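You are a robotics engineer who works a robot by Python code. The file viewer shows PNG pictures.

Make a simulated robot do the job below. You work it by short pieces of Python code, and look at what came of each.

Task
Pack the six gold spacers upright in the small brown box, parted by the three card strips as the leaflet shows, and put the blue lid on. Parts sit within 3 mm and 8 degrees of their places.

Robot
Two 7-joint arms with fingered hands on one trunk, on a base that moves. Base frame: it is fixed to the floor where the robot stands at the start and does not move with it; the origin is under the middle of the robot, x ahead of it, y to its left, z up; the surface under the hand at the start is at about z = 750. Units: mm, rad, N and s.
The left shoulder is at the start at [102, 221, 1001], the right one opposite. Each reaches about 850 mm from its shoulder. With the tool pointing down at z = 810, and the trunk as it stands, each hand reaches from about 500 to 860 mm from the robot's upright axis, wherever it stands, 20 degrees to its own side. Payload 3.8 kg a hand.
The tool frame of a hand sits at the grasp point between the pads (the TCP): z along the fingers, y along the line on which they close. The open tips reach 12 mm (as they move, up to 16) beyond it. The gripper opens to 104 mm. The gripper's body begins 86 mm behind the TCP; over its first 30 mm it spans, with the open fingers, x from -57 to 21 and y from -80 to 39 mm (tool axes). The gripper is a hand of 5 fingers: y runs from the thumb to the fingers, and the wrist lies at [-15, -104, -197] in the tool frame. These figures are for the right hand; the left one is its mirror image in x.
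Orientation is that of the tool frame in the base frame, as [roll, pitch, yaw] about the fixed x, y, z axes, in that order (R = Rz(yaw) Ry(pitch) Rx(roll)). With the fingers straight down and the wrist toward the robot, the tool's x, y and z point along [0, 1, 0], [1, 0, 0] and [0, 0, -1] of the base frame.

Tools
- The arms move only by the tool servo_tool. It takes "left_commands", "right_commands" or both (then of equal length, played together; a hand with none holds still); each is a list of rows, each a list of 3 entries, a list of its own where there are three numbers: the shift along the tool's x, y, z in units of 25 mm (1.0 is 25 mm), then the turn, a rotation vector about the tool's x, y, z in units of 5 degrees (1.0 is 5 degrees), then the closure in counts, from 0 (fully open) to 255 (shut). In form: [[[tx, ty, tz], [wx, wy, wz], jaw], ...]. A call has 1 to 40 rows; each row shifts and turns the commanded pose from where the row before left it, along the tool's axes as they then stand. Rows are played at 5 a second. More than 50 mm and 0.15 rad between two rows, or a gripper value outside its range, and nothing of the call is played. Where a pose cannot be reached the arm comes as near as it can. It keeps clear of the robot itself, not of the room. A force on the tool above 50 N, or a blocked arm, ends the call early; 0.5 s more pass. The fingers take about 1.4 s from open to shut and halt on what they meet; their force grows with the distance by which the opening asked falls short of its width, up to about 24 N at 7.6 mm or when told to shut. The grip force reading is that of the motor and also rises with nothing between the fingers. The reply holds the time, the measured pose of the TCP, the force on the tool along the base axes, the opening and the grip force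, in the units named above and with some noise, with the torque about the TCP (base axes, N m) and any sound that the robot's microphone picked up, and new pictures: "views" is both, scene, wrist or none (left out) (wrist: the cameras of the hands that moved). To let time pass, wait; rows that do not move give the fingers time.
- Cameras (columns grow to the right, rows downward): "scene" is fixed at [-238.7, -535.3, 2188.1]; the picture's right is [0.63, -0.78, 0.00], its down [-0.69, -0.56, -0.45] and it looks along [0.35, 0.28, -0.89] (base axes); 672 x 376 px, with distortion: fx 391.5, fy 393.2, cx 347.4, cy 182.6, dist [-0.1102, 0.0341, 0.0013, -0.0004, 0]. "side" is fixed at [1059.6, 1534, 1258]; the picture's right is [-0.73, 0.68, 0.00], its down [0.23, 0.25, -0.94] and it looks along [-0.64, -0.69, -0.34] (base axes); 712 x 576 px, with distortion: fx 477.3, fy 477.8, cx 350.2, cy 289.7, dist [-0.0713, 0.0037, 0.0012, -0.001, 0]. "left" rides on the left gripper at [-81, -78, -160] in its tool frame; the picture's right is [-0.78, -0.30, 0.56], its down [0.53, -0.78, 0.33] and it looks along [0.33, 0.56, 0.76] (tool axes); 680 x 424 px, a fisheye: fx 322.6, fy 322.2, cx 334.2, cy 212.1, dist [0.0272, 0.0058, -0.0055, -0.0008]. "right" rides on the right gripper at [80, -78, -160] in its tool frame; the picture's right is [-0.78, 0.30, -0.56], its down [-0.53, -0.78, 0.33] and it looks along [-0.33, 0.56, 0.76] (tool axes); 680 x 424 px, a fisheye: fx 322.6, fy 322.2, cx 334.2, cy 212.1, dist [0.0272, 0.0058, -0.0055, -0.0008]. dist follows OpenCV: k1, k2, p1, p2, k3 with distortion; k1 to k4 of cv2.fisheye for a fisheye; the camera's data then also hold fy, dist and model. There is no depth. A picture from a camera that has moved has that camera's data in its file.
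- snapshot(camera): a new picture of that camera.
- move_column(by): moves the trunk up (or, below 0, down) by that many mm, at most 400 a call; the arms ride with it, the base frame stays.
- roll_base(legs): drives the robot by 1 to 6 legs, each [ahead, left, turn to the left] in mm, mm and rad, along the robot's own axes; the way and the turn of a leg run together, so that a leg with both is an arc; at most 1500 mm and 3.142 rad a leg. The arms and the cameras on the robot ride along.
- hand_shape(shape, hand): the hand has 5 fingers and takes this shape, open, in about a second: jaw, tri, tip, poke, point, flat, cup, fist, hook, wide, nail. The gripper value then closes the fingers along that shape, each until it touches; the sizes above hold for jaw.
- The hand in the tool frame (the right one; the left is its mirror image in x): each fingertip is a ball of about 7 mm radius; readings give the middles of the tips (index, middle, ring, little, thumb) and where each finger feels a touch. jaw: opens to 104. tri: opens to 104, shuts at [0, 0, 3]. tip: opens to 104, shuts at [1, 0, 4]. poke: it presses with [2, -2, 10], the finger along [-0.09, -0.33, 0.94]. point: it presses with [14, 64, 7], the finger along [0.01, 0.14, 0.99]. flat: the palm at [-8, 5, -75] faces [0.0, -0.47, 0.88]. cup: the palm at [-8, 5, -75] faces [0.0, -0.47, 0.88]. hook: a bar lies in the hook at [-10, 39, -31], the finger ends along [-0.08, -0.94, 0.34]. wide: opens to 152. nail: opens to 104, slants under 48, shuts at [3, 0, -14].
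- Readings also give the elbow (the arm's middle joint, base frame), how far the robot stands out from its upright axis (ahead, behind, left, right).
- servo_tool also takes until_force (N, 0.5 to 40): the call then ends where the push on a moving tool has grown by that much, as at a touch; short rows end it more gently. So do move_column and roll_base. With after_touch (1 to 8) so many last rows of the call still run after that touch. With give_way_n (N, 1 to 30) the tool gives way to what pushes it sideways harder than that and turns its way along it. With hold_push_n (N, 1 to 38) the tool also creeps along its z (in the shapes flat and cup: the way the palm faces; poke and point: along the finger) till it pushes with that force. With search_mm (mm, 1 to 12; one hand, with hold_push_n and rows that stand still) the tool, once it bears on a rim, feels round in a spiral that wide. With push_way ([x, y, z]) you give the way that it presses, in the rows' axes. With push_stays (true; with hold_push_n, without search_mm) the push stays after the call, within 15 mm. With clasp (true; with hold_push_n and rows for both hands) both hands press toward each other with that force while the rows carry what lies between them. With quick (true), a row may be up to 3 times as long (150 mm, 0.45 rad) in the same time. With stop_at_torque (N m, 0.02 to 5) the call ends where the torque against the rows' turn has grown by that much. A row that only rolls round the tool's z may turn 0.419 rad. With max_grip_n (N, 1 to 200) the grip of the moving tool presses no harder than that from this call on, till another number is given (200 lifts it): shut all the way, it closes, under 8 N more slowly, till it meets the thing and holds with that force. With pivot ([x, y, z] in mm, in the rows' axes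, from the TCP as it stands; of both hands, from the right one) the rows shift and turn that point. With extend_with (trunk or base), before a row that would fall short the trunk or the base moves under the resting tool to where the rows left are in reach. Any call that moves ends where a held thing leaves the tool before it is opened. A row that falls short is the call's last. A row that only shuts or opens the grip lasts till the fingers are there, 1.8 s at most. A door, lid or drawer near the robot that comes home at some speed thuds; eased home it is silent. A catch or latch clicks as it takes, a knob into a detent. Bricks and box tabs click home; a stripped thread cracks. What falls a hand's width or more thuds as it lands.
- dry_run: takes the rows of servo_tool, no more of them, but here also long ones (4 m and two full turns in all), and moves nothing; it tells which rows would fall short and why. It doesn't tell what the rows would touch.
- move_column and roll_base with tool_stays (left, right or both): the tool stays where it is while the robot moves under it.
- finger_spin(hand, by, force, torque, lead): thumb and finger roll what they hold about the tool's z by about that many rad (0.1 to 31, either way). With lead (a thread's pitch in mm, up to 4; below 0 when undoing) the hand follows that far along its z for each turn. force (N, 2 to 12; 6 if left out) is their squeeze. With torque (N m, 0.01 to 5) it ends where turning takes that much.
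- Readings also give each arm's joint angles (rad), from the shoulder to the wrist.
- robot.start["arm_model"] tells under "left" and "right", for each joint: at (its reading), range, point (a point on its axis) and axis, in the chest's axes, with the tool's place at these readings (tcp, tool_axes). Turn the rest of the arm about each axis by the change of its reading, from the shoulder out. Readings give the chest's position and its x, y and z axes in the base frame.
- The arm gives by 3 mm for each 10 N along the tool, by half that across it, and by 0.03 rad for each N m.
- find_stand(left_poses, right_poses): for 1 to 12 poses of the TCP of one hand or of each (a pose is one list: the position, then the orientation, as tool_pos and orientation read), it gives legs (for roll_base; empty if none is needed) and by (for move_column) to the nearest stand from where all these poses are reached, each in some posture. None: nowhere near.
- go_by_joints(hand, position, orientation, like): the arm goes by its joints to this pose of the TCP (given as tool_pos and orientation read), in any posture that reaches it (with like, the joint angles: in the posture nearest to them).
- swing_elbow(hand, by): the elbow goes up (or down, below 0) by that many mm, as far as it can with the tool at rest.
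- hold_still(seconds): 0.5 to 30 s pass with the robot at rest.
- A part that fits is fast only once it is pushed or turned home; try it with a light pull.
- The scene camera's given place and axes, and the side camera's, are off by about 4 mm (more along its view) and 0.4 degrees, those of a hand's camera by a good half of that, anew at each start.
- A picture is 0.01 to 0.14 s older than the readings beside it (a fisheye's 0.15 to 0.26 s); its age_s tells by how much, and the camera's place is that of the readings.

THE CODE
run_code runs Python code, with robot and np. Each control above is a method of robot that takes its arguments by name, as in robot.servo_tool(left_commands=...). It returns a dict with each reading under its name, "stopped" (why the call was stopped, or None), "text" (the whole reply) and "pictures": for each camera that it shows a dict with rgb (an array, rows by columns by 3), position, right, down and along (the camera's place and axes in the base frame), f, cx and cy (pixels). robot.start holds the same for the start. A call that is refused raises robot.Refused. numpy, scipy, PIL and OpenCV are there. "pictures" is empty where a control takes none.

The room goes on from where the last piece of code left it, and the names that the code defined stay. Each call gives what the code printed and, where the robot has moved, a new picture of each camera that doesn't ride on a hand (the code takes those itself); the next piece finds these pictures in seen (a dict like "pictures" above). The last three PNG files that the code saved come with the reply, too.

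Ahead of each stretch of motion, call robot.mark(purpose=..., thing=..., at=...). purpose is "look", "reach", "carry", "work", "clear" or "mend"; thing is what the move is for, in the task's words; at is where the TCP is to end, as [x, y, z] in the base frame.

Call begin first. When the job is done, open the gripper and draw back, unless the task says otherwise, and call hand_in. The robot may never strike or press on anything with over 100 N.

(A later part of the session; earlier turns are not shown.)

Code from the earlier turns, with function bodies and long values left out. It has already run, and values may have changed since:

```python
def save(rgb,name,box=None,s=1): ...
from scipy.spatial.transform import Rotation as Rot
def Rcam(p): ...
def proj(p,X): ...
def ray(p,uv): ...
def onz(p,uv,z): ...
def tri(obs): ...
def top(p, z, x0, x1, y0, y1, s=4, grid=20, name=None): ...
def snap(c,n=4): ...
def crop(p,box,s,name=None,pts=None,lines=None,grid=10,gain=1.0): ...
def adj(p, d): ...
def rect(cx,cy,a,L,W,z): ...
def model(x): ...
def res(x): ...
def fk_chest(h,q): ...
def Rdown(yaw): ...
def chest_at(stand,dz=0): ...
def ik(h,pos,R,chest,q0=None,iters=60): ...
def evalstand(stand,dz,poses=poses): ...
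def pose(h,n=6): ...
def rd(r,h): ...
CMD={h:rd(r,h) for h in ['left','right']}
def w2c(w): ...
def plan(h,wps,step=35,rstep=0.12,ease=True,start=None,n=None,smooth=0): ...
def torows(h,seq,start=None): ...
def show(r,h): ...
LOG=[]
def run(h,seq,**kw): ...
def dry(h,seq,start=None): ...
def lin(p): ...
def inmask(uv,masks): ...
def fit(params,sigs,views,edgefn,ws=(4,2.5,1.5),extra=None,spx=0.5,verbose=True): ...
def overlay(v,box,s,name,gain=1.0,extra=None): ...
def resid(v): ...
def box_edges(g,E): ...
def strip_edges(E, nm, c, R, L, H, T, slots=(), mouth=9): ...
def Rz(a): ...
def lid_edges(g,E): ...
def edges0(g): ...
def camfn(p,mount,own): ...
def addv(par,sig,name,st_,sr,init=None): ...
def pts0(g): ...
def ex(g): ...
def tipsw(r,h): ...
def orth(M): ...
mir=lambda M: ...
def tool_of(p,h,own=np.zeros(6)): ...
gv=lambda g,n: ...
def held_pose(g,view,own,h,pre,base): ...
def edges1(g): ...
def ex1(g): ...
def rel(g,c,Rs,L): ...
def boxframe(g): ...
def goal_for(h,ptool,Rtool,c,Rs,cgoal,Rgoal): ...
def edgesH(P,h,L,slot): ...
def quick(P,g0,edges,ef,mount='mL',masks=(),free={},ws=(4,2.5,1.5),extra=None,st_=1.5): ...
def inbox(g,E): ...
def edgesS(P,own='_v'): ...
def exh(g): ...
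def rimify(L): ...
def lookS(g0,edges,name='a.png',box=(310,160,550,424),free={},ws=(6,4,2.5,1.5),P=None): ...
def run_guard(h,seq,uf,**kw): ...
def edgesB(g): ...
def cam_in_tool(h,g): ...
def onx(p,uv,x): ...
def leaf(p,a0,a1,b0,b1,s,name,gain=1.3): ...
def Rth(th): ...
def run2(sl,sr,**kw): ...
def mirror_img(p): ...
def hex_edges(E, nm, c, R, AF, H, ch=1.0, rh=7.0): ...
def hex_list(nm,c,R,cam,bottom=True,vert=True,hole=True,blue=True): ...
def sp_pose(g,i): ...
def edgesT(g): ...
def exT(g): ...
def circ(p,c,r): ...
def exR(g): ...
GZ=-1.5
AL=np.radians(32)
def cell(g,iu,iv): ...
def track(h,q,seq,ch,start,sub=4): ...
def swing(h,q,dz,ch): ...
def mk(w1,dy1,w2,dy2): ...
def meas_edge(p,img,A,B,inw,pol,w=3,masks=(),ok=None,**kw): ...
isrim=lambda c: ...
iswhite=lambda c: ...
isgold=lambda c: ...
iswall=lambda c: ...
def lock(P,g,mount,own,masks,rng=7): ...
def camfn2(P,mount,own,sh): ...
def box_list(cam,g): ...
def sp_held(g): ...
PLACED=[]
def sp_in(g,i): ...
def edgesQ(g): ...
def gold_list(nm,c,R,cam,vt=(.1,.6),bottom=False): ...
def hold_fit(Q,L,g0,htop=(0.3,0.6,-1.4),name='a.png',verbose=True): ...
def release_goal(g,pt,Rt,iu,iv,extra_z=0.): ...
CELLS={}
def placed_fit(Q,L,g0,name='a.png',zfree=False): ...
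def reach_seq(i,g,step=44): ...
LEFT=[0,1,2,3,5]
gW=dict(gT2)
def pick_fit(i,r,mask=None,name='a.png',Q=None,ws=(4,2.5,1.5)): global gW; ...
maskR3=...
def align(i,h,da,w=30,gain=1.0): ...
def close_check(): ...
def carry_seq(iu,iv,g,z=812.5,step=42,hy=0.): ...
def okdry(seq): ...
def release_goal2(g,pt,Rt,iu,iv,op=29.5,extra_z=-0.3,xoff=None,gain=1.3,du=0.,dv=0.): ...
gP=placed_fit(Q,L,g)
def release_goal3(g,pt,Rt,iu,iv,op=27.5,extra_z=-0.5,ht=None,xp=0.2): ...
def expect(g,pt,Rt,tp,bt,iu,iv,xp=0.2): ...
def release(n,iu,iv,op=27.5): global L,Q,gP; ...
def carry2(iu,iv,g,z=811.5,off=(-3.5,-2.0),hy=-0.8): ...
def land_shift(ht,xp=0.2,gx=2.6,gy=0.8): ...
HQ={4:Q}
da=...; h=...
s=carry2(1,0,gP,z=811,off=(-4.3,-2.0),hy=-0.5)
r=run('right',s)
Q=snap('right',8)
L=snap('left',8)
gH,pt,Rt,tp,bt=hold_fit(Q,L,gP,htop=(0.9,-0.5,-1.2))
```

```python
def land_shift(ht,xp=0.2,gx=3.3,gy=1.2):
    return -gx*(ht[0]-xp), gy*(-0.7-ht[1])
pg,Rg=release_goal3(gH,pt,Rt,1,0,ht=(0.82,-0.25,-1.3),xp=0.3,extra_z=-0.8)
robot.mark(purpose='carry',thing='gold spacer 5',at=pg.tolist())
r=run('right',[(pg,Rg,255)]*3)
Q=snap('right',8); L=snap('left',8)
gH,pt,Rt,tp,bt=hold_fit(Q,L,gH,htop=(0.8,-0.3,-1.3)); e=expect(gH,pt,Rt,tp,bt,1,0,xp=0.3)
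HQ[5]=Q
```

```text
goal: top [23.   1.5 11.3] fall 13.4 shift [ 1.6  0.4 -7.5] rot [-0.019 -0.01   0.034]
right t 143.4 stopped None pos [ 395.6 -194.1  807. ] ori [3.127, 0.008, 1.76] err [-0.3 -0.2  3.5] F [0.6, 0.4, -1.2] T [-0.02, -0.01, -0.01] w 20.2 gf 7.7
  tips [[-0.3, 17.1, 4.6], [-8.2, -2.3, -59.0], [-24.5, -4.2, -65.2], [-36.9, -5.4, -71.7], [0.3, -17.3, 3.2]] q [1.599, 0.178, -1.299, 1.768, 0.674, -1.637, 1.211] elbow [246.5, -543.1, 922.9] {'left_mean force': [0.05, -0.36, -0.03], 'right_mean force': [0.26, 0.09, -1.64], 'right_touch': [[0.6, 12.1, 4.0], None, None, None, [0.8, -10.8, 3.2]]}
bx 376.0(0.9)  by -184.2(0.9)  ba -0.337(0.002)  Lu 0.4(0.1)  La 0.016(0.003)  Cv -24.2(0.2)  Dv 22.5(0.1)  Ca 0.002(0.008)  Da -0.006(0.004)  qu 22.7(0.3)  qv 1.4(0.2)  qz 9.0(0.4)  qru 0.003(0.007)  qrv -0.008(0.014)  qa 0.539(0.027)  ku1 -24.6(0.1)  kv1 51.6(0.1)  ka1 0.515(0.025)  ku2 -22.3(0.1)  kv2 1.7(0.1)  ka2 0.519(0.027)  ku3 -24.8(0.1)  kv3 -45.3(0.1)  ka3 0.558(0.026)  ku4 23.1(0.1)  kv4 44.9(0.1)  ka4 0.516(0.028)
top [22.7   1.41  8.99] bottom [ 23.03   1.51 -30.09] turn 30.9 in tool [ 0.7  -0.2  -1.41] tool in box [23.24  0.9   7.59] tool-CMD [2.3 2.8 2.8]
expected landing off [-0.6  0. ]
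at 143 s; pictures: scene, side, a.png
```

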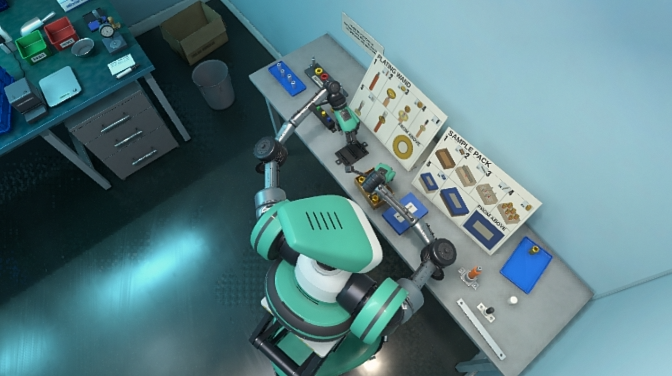

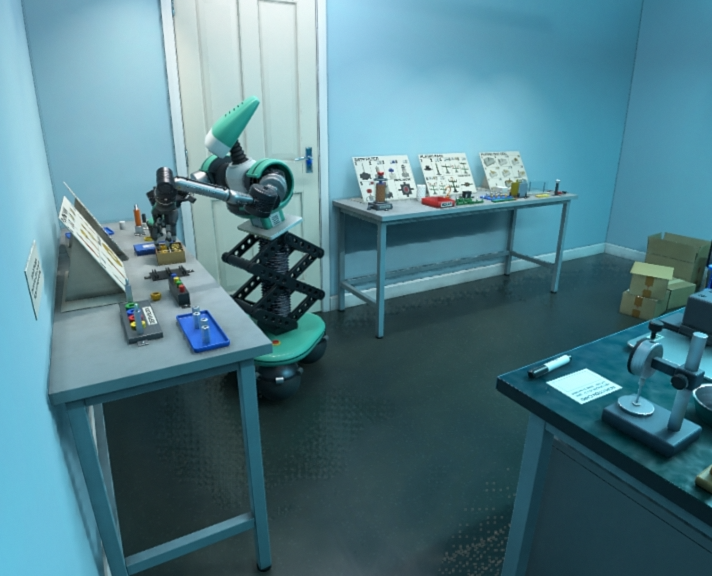

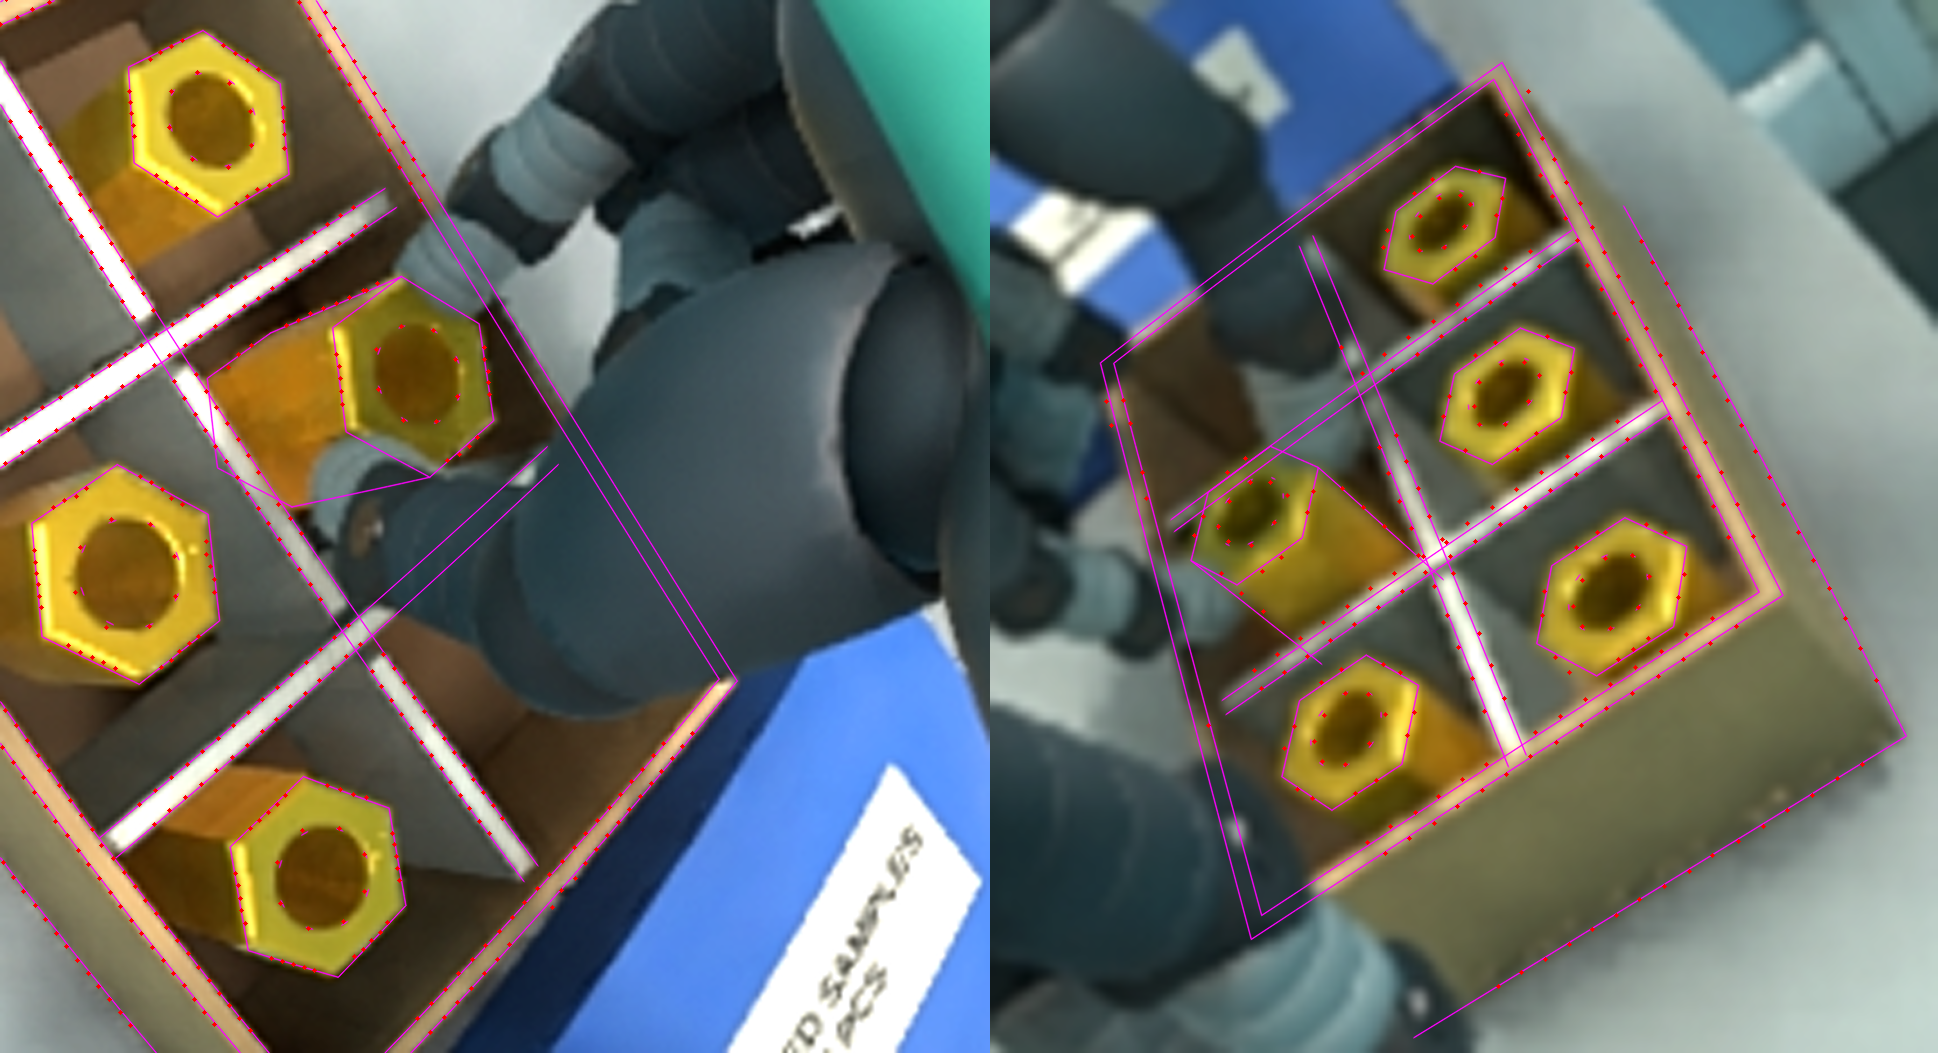

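```python
def release(n,iu,iv,op=27.5,up=0.):
    global gP,Q,L
    p,R=CMD['right']
    robot.mark(purpose='clear',thing='gold spacer %d'%n,at=(p+[0,0,30]).tolist())
    r=run('right',[(p+[0,0,up],R,w2c(op)),(p+[0,0,up*1.3],R,w2c(op)),(p+[0,0,5+up],R,w2c(op)),(p+[0,0,15+up],R,w2c(31)),(p+[0,0,30+up],R,w2c(36))])
    print([l for l in r['text'].split('\n') if 'sound' in l.lower()])
    PLACED.append(n); CELLS[n]=(iu,iv)
    g=dict(gH); g.update({'ku%d'%n:23.6*iu,'kv%d'%n:47.*iv,'ka%d'%n:np.radians(30)})
    Q=snap('right',8); L=snap('left',8)
    gP=placed_fit(Q,L,g)
release(5,1,0,up=2.2)
```

```text
right t 144.9 stopped None pos [ 394.2 -192.1  837.1] ori [3.125, 0.008, 1.76] err [-1.7  1.8  1.4] F [-0.4, -0.4, -0.6] T [0.0, -0.03, -0.02] w 34.4 gf 0.1
  tips [[0.4, 24.8, 3.5], [-8.0, -4.4, -47.6], [-25.5, -8.4, -56.4], [-37.7, -8.1, -62.8], [-0.5, -25.3, 2.5]] q [1.648, 0.166, -1.262, 1.77, 0.724, -1.681, 1.203] elbow [246.2, -539.9, 939.1] {}
[]
bx 375.5(0.9)  by -184.0(0.9)  ba -0.337(0.002)  Lu 0.4(0.1)  La 0.017(0.003)  Cv -24.1(0.2)  Dv 22.5(0.1)  Ca 0.000(0.006)  Da -0.006(0.005)  ku1 -24.8(0.1)  kv1 51.4(0.1)  ka1 0.521(0.032)  ku2 -22.4(0.1)  kv2 1.9(0.1)  ka2 0.495(0.036)  ku3 -24.8(0.2)  kv3 -45.1(0.1)  ka3 0.539(0.035)  ku4 23.0(0.1)  kv4 44.9(0.1)  ka4 0.526(0.034)  ku5 22.8(0.1)  kv5 0.5(0.2)  ka5 0.524(0.042)
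1 (-1, 1) off -1.2 4.4 turn -0.2
2 (-1, 0) off 1.2 1.9 turn -1.7
3 (-1, -1) off -1.2 1.9 turn 0.9
4 (1, 1) off -0.6 -2.1 turn 0.2
5 (1, 0) off -0.8 0.5 turn 0.0
at 145 s; pictures: scene, side, a.png
```

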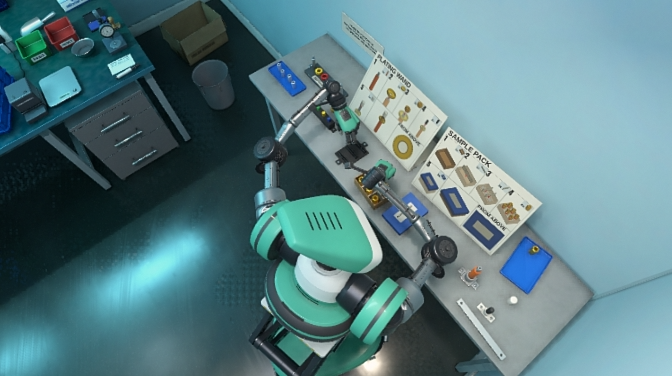

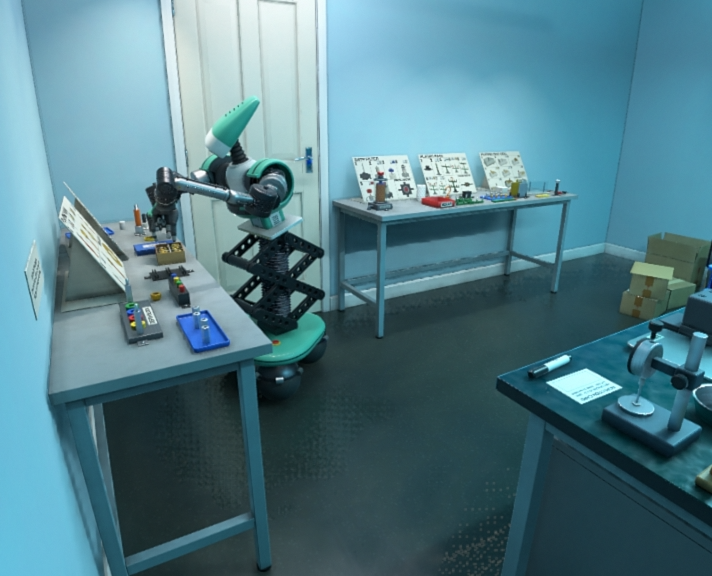

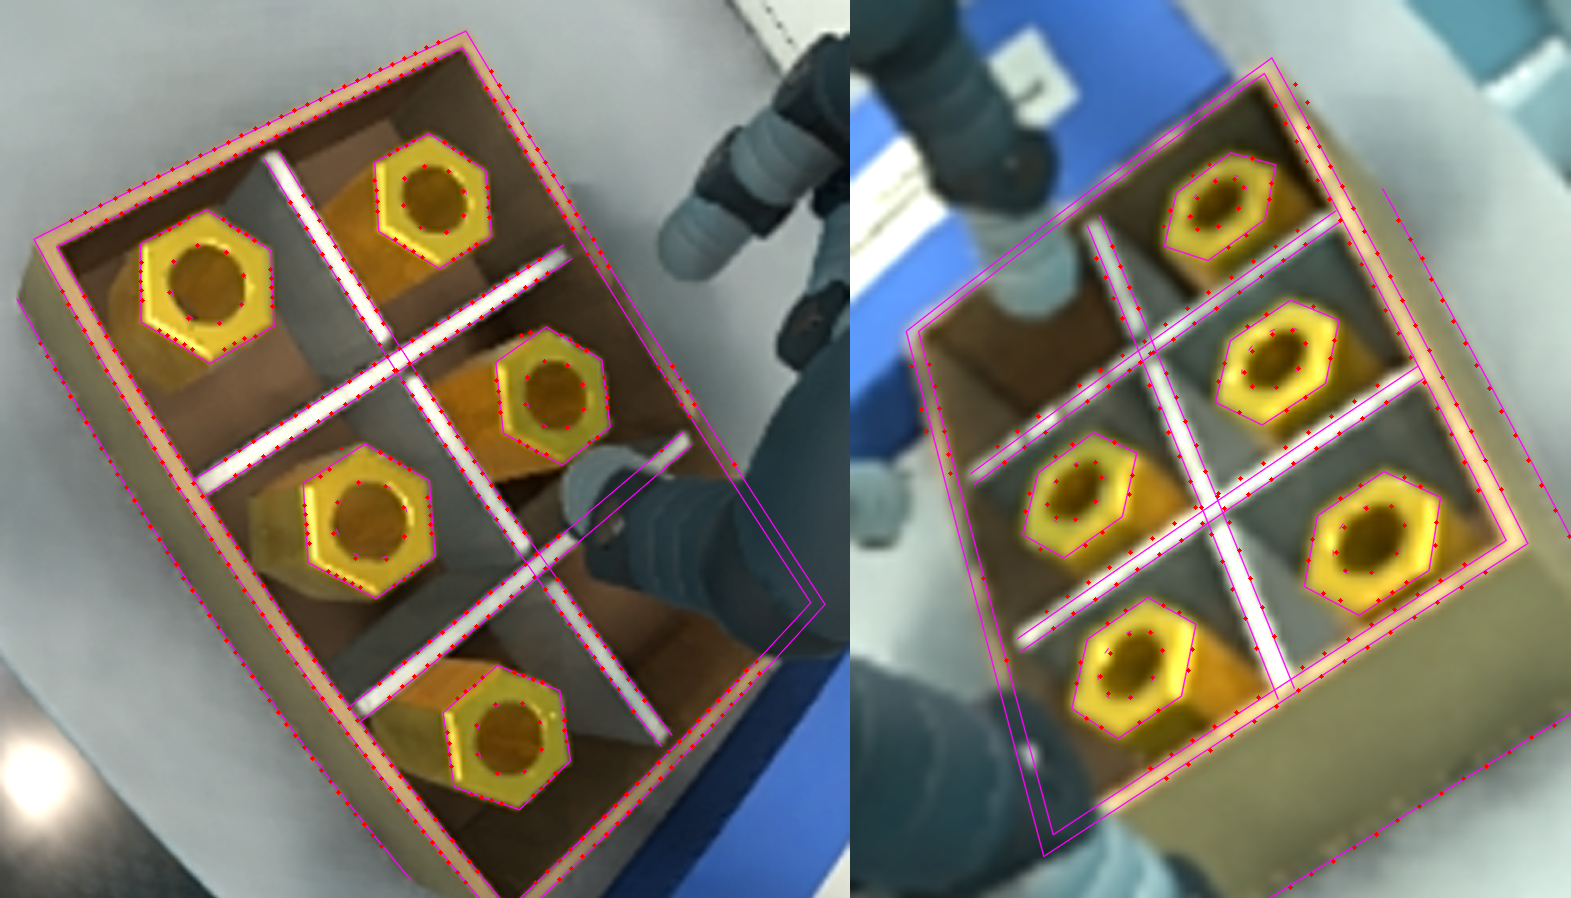

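```python
print({k:round(float(v),3) for k,v in gW.items() if k in('px0','py0','pa0')})
for dth in [0,-np.pi/3]:
    g=dict(gW); g['pa0']+=dth
    s=reach_seq(0,g); s=s+[s[-1]]
    print(round(g['pa0'],2),len(s),okdry(s))
```

```text
{'px0': 544.475, 'py0': -824.885, 'pa0': 0.61}
right hand would fall short: row 18 (row 18: the arm is stretched; short by 6.0 mm and 0.0 rad; the last pose is in reach with the trunk moved by -50.0 mm; with extend_with the robot looks for a place from which the rows are in reach)
0.61 24 False
-0.44 24 True
at 145 s; pictures: scene, side
```

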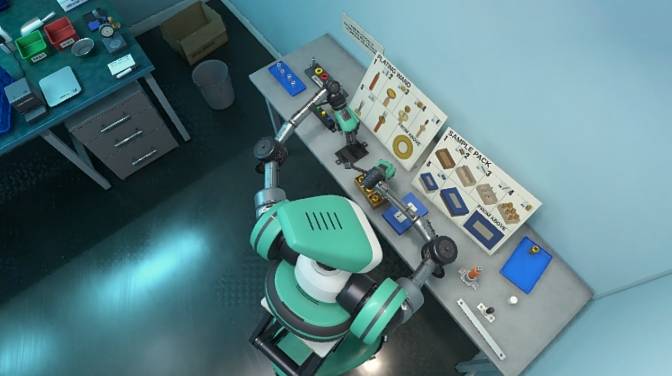

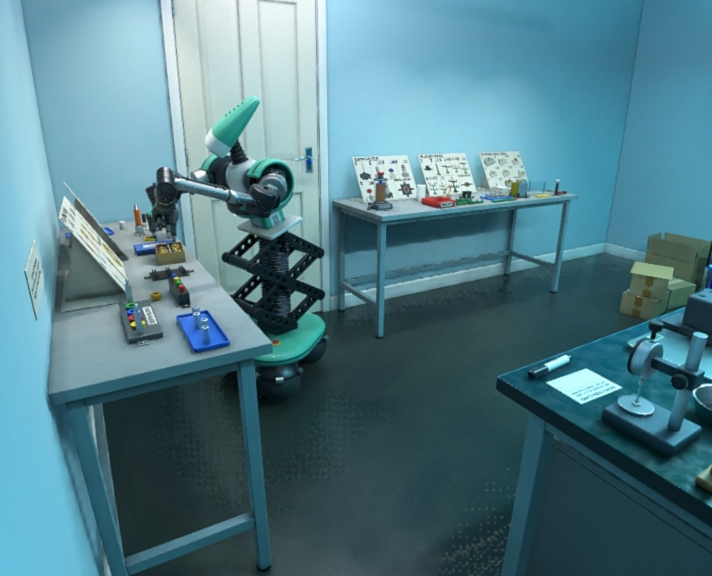

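```python
PP=np.array([0,0,3.4])
def tilted(seq,al,i0=0,i1=0,al0=0.):
    out=[]
    for k,(p,R,j) in enumerate(seq):
        f=1. if k>=i1 else (0. if k<i0 else (k-i0+1)/(i1-i0+1))
        T=Rot.from_rotvec([0,-(al0+(al-al0)*f),0]).as_matrix()
        out.append((p+R@(PP-T@PP),R@T,j))
    return out
r=LOG[-1]; ch=(np.array(r['chest position']),np.array(r['chest axes']))
for deg in [0,6,10,14]:
    s=reach_seq(0,gW); s=tilted(s+[s[-1]],np.radians(deg),6,15)
    tr=track('right',r['right_joint angles'],s,ch,CMD['right'])
    p,R,_=s[-1]
    print(deg,'min q4',min(t[0][3] for t in tr).round(2),'last',tr[-1][0].round(2),'corner',(p+R@[-57,39,-86]).round(0),'cam',(p+R@[80,-78,-160]).round(0),'wrist',(p+R@[-15,-104,-197]).round(0),okdry(s))
S=seen['scene']
for uv in [(560,258),(593,292),(500,200),(330,35)]: print(uv,onz(S,np.array(uv,float),753.6).round(0))
```

```text
right hand would fall short: row 18 (row 18: the arm is stretched; short by 6.0 mm and 0.0 rad; the last pose is in reach with the trunk moved by -50.0 mm; with extend_with the robot looks for a place from which the rows are in reach)
0 min q4 -0.32 last [ 2.07  0.57 -0.48 -0.32  1.01 -1.3  -1.47] corner [ 610. -851.  881.] cam [ 435. -806.  955.] wrist [ 468. -899.  992.] False
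6 min q4 0.56 last [ 1.64  0.88 -0.86  0.56  1.56 -1.27 -1.1 ] corner [ 604. -844.  887.] cam [ 426. -793.  946.] wrist [ 456. -882.  993.] True
10 min q4 0.75 last [ 1.56  0.96 -0.86  0.75  1.56 -1.2  -1.03] corner [ 600. -838.  890.] cam [ 420. -784.  939.] wrist [ 448. -870.  992.] True
14 min q4 0.89 last [ 1.5   1.02 -0.87  0.89  1.55 -1.13 -0.99] corner [ 596. -832.  892.] cam [ 414. -776.  931.] wrist [ 440. -859.  990.] True
(560, 258) [ 591. -923.  754.]
(593, 292) [  551. -1085.   754.]
(500, 200) [ 658. -614.  754.]
(330, 35) [936. 528. 754.]
at 145 s; pictures: scene, side
```

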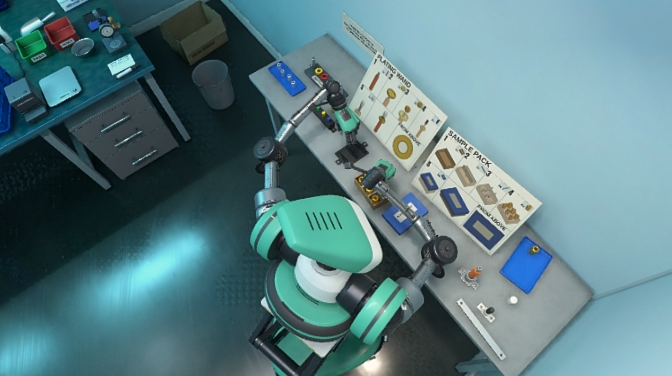

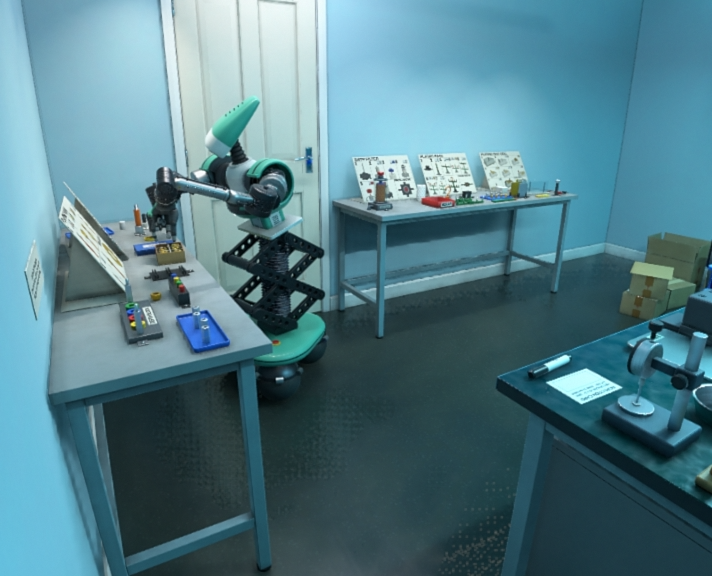

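```python
AT=np.radians(12); TT=Rot.from_rotvec([0,-AT,0]).as_matrix()
virt=lambda h:TT@(np.array(h)-PP)+PP
unvirt=lambda h:TT.T@(np.array(h)-PP)+PP
c,Rs=sp_pose(gW,0); Rg=Rth(gW['pa0']); tgt=c+[0,0,GZ]+np.array([0.8,-2.3,1.0]); p,R=CMD['right']
wp=[(p*[1,1,0]+[2,-25,852],None,None),((396,-620,862),Rg,None),((400,-715,858),None,w2c(38)),((425,-790,852),None,None),((490,-832,846),None,None),(tgt+[-6,-1,42],None,None),(tgt+[0,0,24],None,None)]
s=plan('right',wp,step=44,smooth=0.7)+[(tgt+[0,0,z],Rg,w2c(36)) for z in [11,3,0,0,0]]
s=tilted(s,AT,4,14)
assert okdry(s)
robot.mark(purpose='reach',thing='gold spacer 6',at=s[-1][0].tolist())
r=run('right',s)
h,da,Q=pick_fit(0,r); print('upright frame',virt(h).round(2))
```

```text
right t 150.0 stopped None pos [ 543.  -824.6  796.7] ori [3.139, 0.207, 2.183] err [-1.9  2.   1.3] F [-0.2, 0.4, 0.5] T [0.0, 0.01, 0.0] w 35.7 gf 0.1
  tips [[0.4, 24.8, 3.5], [-8.0, -4.4, -47.6], [-24.8, -7.4, -54.6], [-35.9, -8.4, -62.1], [1.0, -26.3, 2.6]] q [1.527, 0.991, -0.855, 0.827, 1.553, -1.171, -1.005] elbow [137.3, -748.7, 955.7] {'left_mean force': [-0.39, -0.01, 0.2], 'right_mean force': [-0.25, 0.34, -0.37]}
spacer in tool [ 0.55 -0.69 -0.26] turn 2.3 tool-CMD [0.7 1.5 0.4] seen [0]
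upright frame [ 1.3  -0.69 -0.07]
at 150 s; pictures: scene, side, a.png
```

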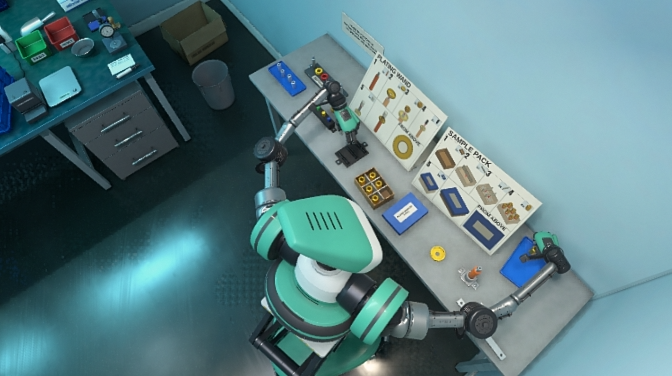

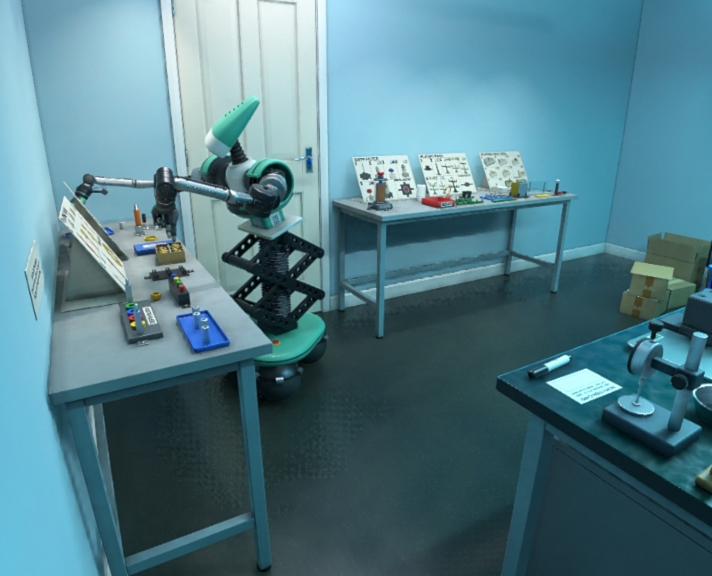

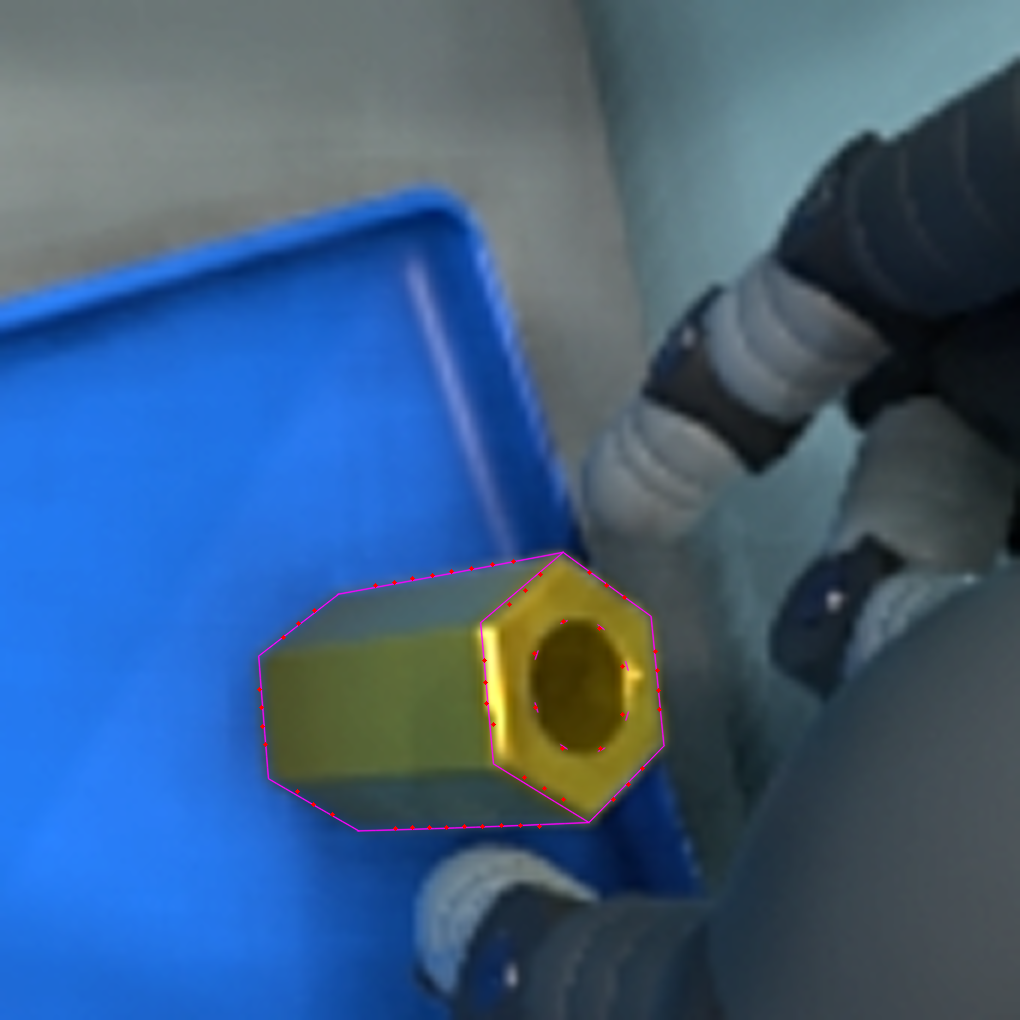

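```python
def alignT(i,h,da,w=32,goal=(0.35,-0.3,-1.2)):
    p,R=CMD['right']; Rv=R@TT.T; p2=p+Rv@(virt(h)-np.array(goal)); R2=Rv@Rot.from_rotvec([0,0,-da]).as_matrix()@TT
    r=run('right',[(p2,R2,w2c(w))]*3)
    h,da,Q=pick_fit(i,r,mask=maskR3); print('upright frame',virt(h).round(2)); return r,h,da,Q
r,h,da,Q=alignT(0,h,da*0.7)
hv=virt(h)
if abs(hv[0]-0.35)<0.55 and hv[2]<-0.4 and abs(hv[1])<1.8 and abs(da)<0.07:
    p,R=CMD['right']; r=run('right',[(p,R,255)]*3,max_grip_n=8)
    h,da,Q=pick_fit(0,r,mask=maskR3); print('upright frame',virt(h).round(2))
```

```text
right t 150.9 stopped None pos [ 543.5 -824.5  797. ] ori [3.14, 0.206, 2.209] err [-0.5  1.5  2.7] F [-0.1, 0.0, 0.0] T [0.0, 0.0, -0.01] w 32.2 gf 0.0
  tips [[-0.3, 22.8, 4.2], [-7.9, -4.3, -47.4], [-24.8, -7.4, -54.6], [-36.1, -7.9, -61.2], [0.6, -24.2, 2.5]] q [1.527, 0.988, -0.85, 0.819, 1.564, -1.183, -1.037] elbow [138.5, -750.0, 957.1] {'left_mean force': [0.43, 0.0, -0.44], 'right_mean force': [0.15, -0.18, -0.19]}
spacer in tool [-0.96 -1.25 -0.2 ] turn 2.3 tool-CMD [1.2 2.4 1.3] seen [0]
upright frame [-0.19 -1.25 -0.32]
at 151 s; pictures: scene, side, a.png
```

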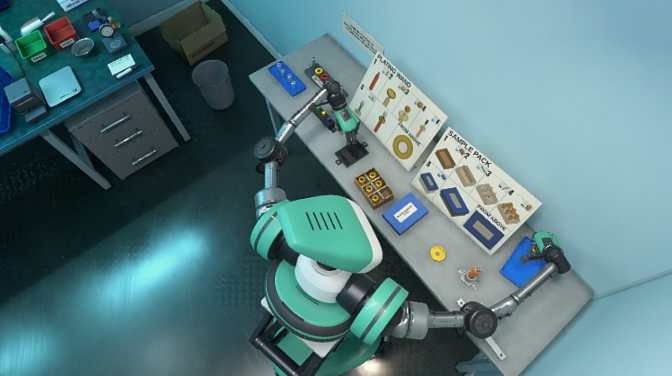

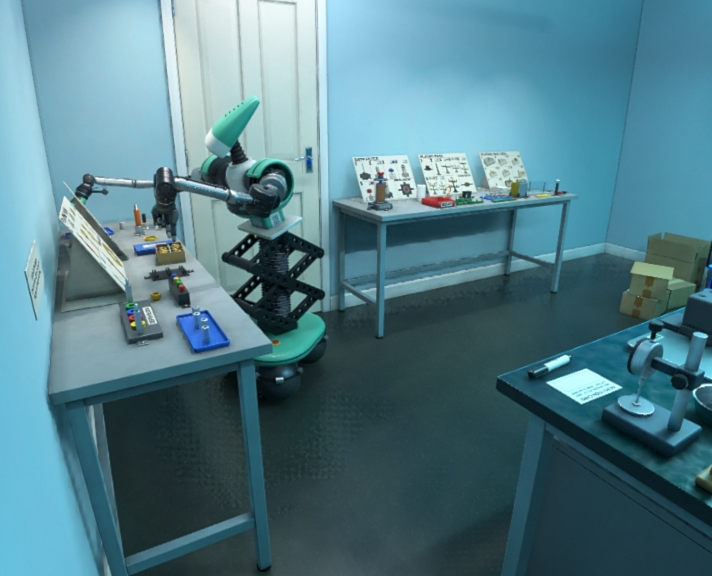

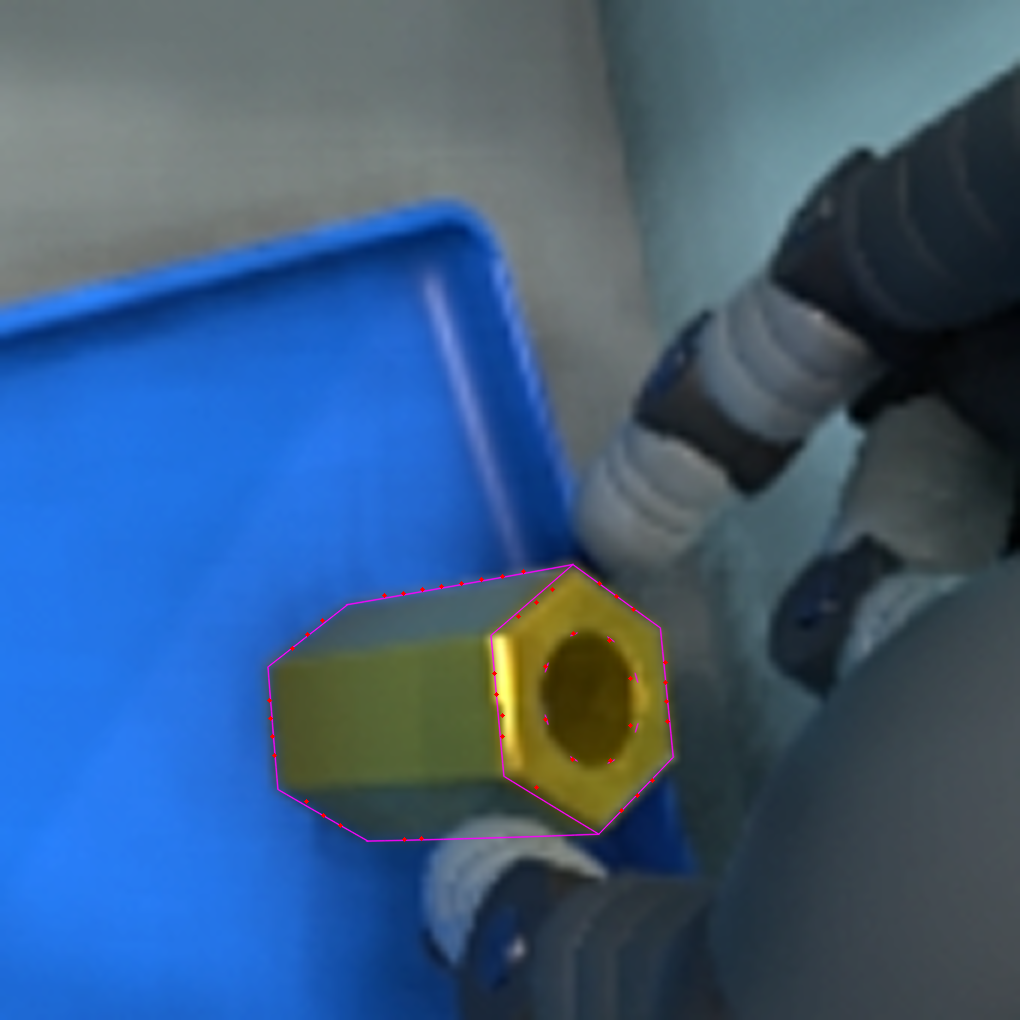

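```python
p,R=CMD['right']; r=run('right',[(p,R,255)]*3,max_grip_n=8)
h,da,Q=pick_fit(0,r,mask=maskR3); print('upright frame',virt(h).round(2))
```

```text
right t 152.4 stopped None pos [ 543.5 -824.6  797. ] ori [3.14, 0.206, 2.209] err [-0.5  1.4  2.7] F [-0.1, -0.1, -0.1] T [0.0, 0.04, 0.0] w 20.9 gf 8.0
  tips [[1.0, 16.4, 3.8], [-8.3, -4.3, -51.8], [-25.1, -7.7, -59.6], [-36.0, -6.8, -65.5], [1.1, -19.0, 2.9]] q [1.527, 0.988, -0.85, 0.819, 1.564, -1.183, -1.037] elbow [138.5, -750.0, 957.1] {'left_mean force': [-0.06, -0.04, 0.16], 'right_mean force': [-0.3, -0.17, 0.0], 'right_touch': [[0.8, 11.5, 4.2], None, None, None, [1.0, -11.5, 2.5]]}
spacer in tool [-0.77 -1.22 -0.27] turn 3.7 tool-CMD [1.4 2.1 1.3] seen [0]
upright frame [ 0.01 -1.22 -0.35]
at 152 s; pictures: scene, side, a.png
```

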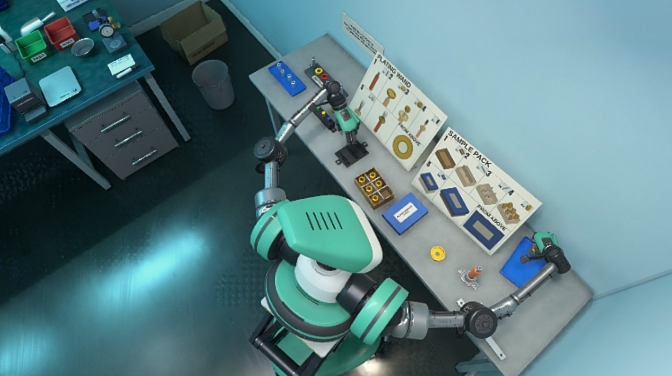

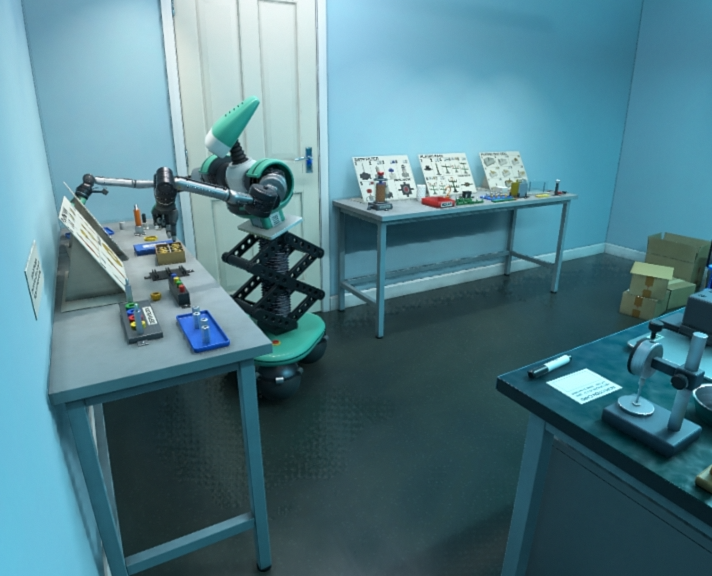

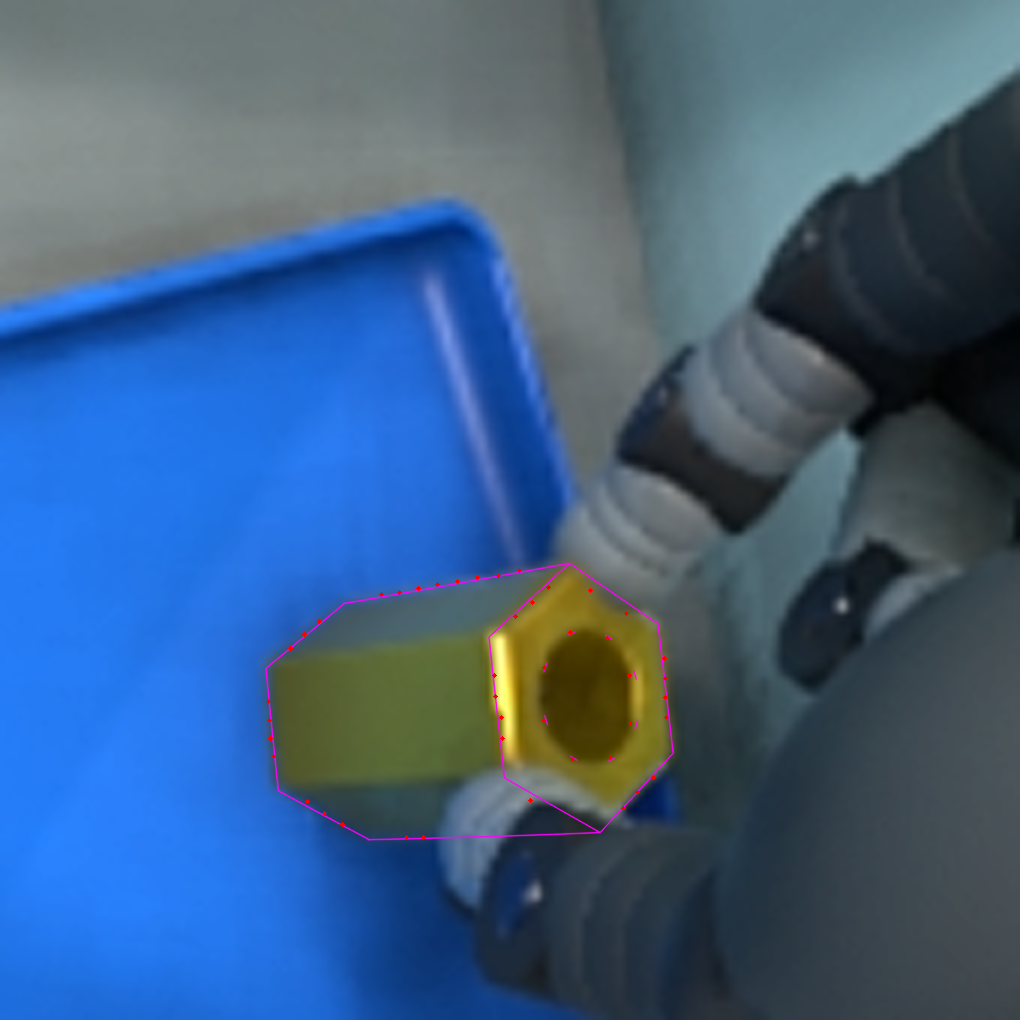

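```python
p,R=CMD['right']; Rv=R@TT.T; pv=p+R@PP-Rv@PP
Rg=Rth(gP['ba']+AL-0.01); t=cell(gP,1,-1)*[1,1,0]+Rg[:,1]*1.2+[-3.6,-2.6,0]; t[2]=0
s=[(pv+[0,0,zz],Rv,255) for zz in [3,11,25]]
wp=[([pv[0]-8,pv[1]-1,845],None,None),((490,-832,852),None,None),((425,-790,858),None,None),((400,-715,860),None,None),((396,-620,862),Rg,None),(t+[0,0,854],None,None),(t+[0,0,835],None,None)]
s+=plan('right',wp,step=42,smooth=0.6,start=s[-1][:2])+[(t+[0,0,zz],Rg,255) for zz in [823,813,811,811]]
s=tilted(s,AT)
assert okdry(s)
robot.mark(purpose='carry',thing='gold spacer 6',at=s[-1][0].tolist())
r=run('right',s); LEFT.remove(0)
Q=snap('right',8); L=snap('left',8)
gH,pt,Rt,tp,bt=hold_fit(Q,L,gP,htop=(-0.8,-1.2,-0.3))
print('upright frame',virt(Rt.T@(sp_held(gH)[0]-pt)).round(2))
```

```text
right t 157.1 stopped stopped in row 22 (right hand): the held thing left the tool; the commanded pose is now the measured one pos [ 384.  -356.3  859.6] ori [3.136, 0.205, 1.779] err [   4.5 -118.1   48.7] F [0.2, 0.1, -1.0] T [0.01, 0.02, 0.0] w 6.7 gf 0.2
  tips [[0.8, 10.8, 4.2], [-8.8, -4.0, -48.1], [-25.3, -7.3, -56.4], [-36.4, -9.1, -62.1], [-0.3, -11.8, 2.8]] q [1.581, 0.562, -1.105, 2.108, 0.777, -1.834, 0.951] elbow [216.4, -650.5, 935.0] {}
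t: 157.1
left_tool_pos: [435.0, 7.9, 884.8]
left_orientation: [3.141, -0.002, -0.28]
left_ft_force: [0.2, -0.9, -0.2]
left_ft_torque: [0.05, 0.03, -0.01]
left_gripper_width: 38.7
left_grip_force: 0.1
left_shape: tri
left_fingertips: [[-9.6, 27.4, 3.8], [9.1, 26.8, 4.6], [24.8, -6.7, -55.3], [36.9, -8.1, -62.1], [0.4, -28.5, 3.1]]
left_joint angles: [1.726, 0.904, -1.03, 1.166, 1.984, -1.881, -1.442]
left_elbow: [164.4, 135.5, 987.0]
right_tool_pos: [384.0, -356.3, 859.6]
right_orientation: [3.136, 0.205, 1.779]
right_ft_force: [0.2, 0.1, -1.0]
right_ft_torque: [0.01, 0.02, 0.0]
right_gripper_width: 6.7
right_grip_force: 0.2
right_shape: tip
right_fingertips: [[0.8, 10.8, 4.2], [-8.8, -4.0, -48.1], [-25.3, -7.3, -56.4], [-36.4, -9.1, -62.1], [-0.3, -11.8, 2.8]]
right_joint angles: [1.581, 0.562, -1.105, 2.108, 0.777, -1.834, 0.951]
right_elbow: [216.4, -650.5, 935.0]
right joints allow a turn about the tool's z of: [2.269, -3.665]
trunk travel left (down, up): [-102.0, 354.0]
robot x, y, heading: [-137.6, -296.5, -0.004]
stands out: [667.0, 362.0, 500.0, 419.0]
chest position: [-75.2, -299.0, 1014.9]
chest axes: [[0.9472, -0.002, -0.3208], [0.0025, 1.0, 0.0013], [0.3208, -0.0021, 0.9472]]
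stopped in row 22 (right hand): the held thing left the tool; the commanded pose is now the measured one
bx 375.1(0.9)  by -184.2(0.9)  ba -0.336(0.002)  Lu 0.3(0.1)  La 0.017(0.003)  Cv -23.7(0.1)  Dv 23.0(0.2)  Ca 0.000(0.005)  Da -0.008(0.006)  qu 66.9(1.1)  qv -157.7(1.2)  qz 61.2(1.0)  qru -0.0(0.1)  qrv 0.0(0.1)  qa 0.5(0.1)  ku1 -24.8(0.2)  kv1 51.7(0.2)  ka1 0.511(0.032)  ku2 -22.4(0.1)  kv2 1.8(0.1)  ka2 0.506(0.032)  ku3 -24.6(0.1)  kv3 -45.1(0.1)  ka3 0.542(0.029)  ku4 23.0(0.2)  kv4 44.9(0.2)  ka4 0.526(0.031)  ku5 22.6(0.1)  kv5 0.5(0.1)  ka5 0.518(0.030)
top [  66.91 -157.69   61.19] bottom [  66.91 -157.69   22.11] turn 31.4 in tool [-0.97 -1.34 -0.47] tool in box [  67.61 -156.27   60.52] tool-CMD [   7.9 -115.8   48.2]
upright frame [-0.14 -1.34 -0.59]
at 157 s; pictures: scene, side, a.png
```

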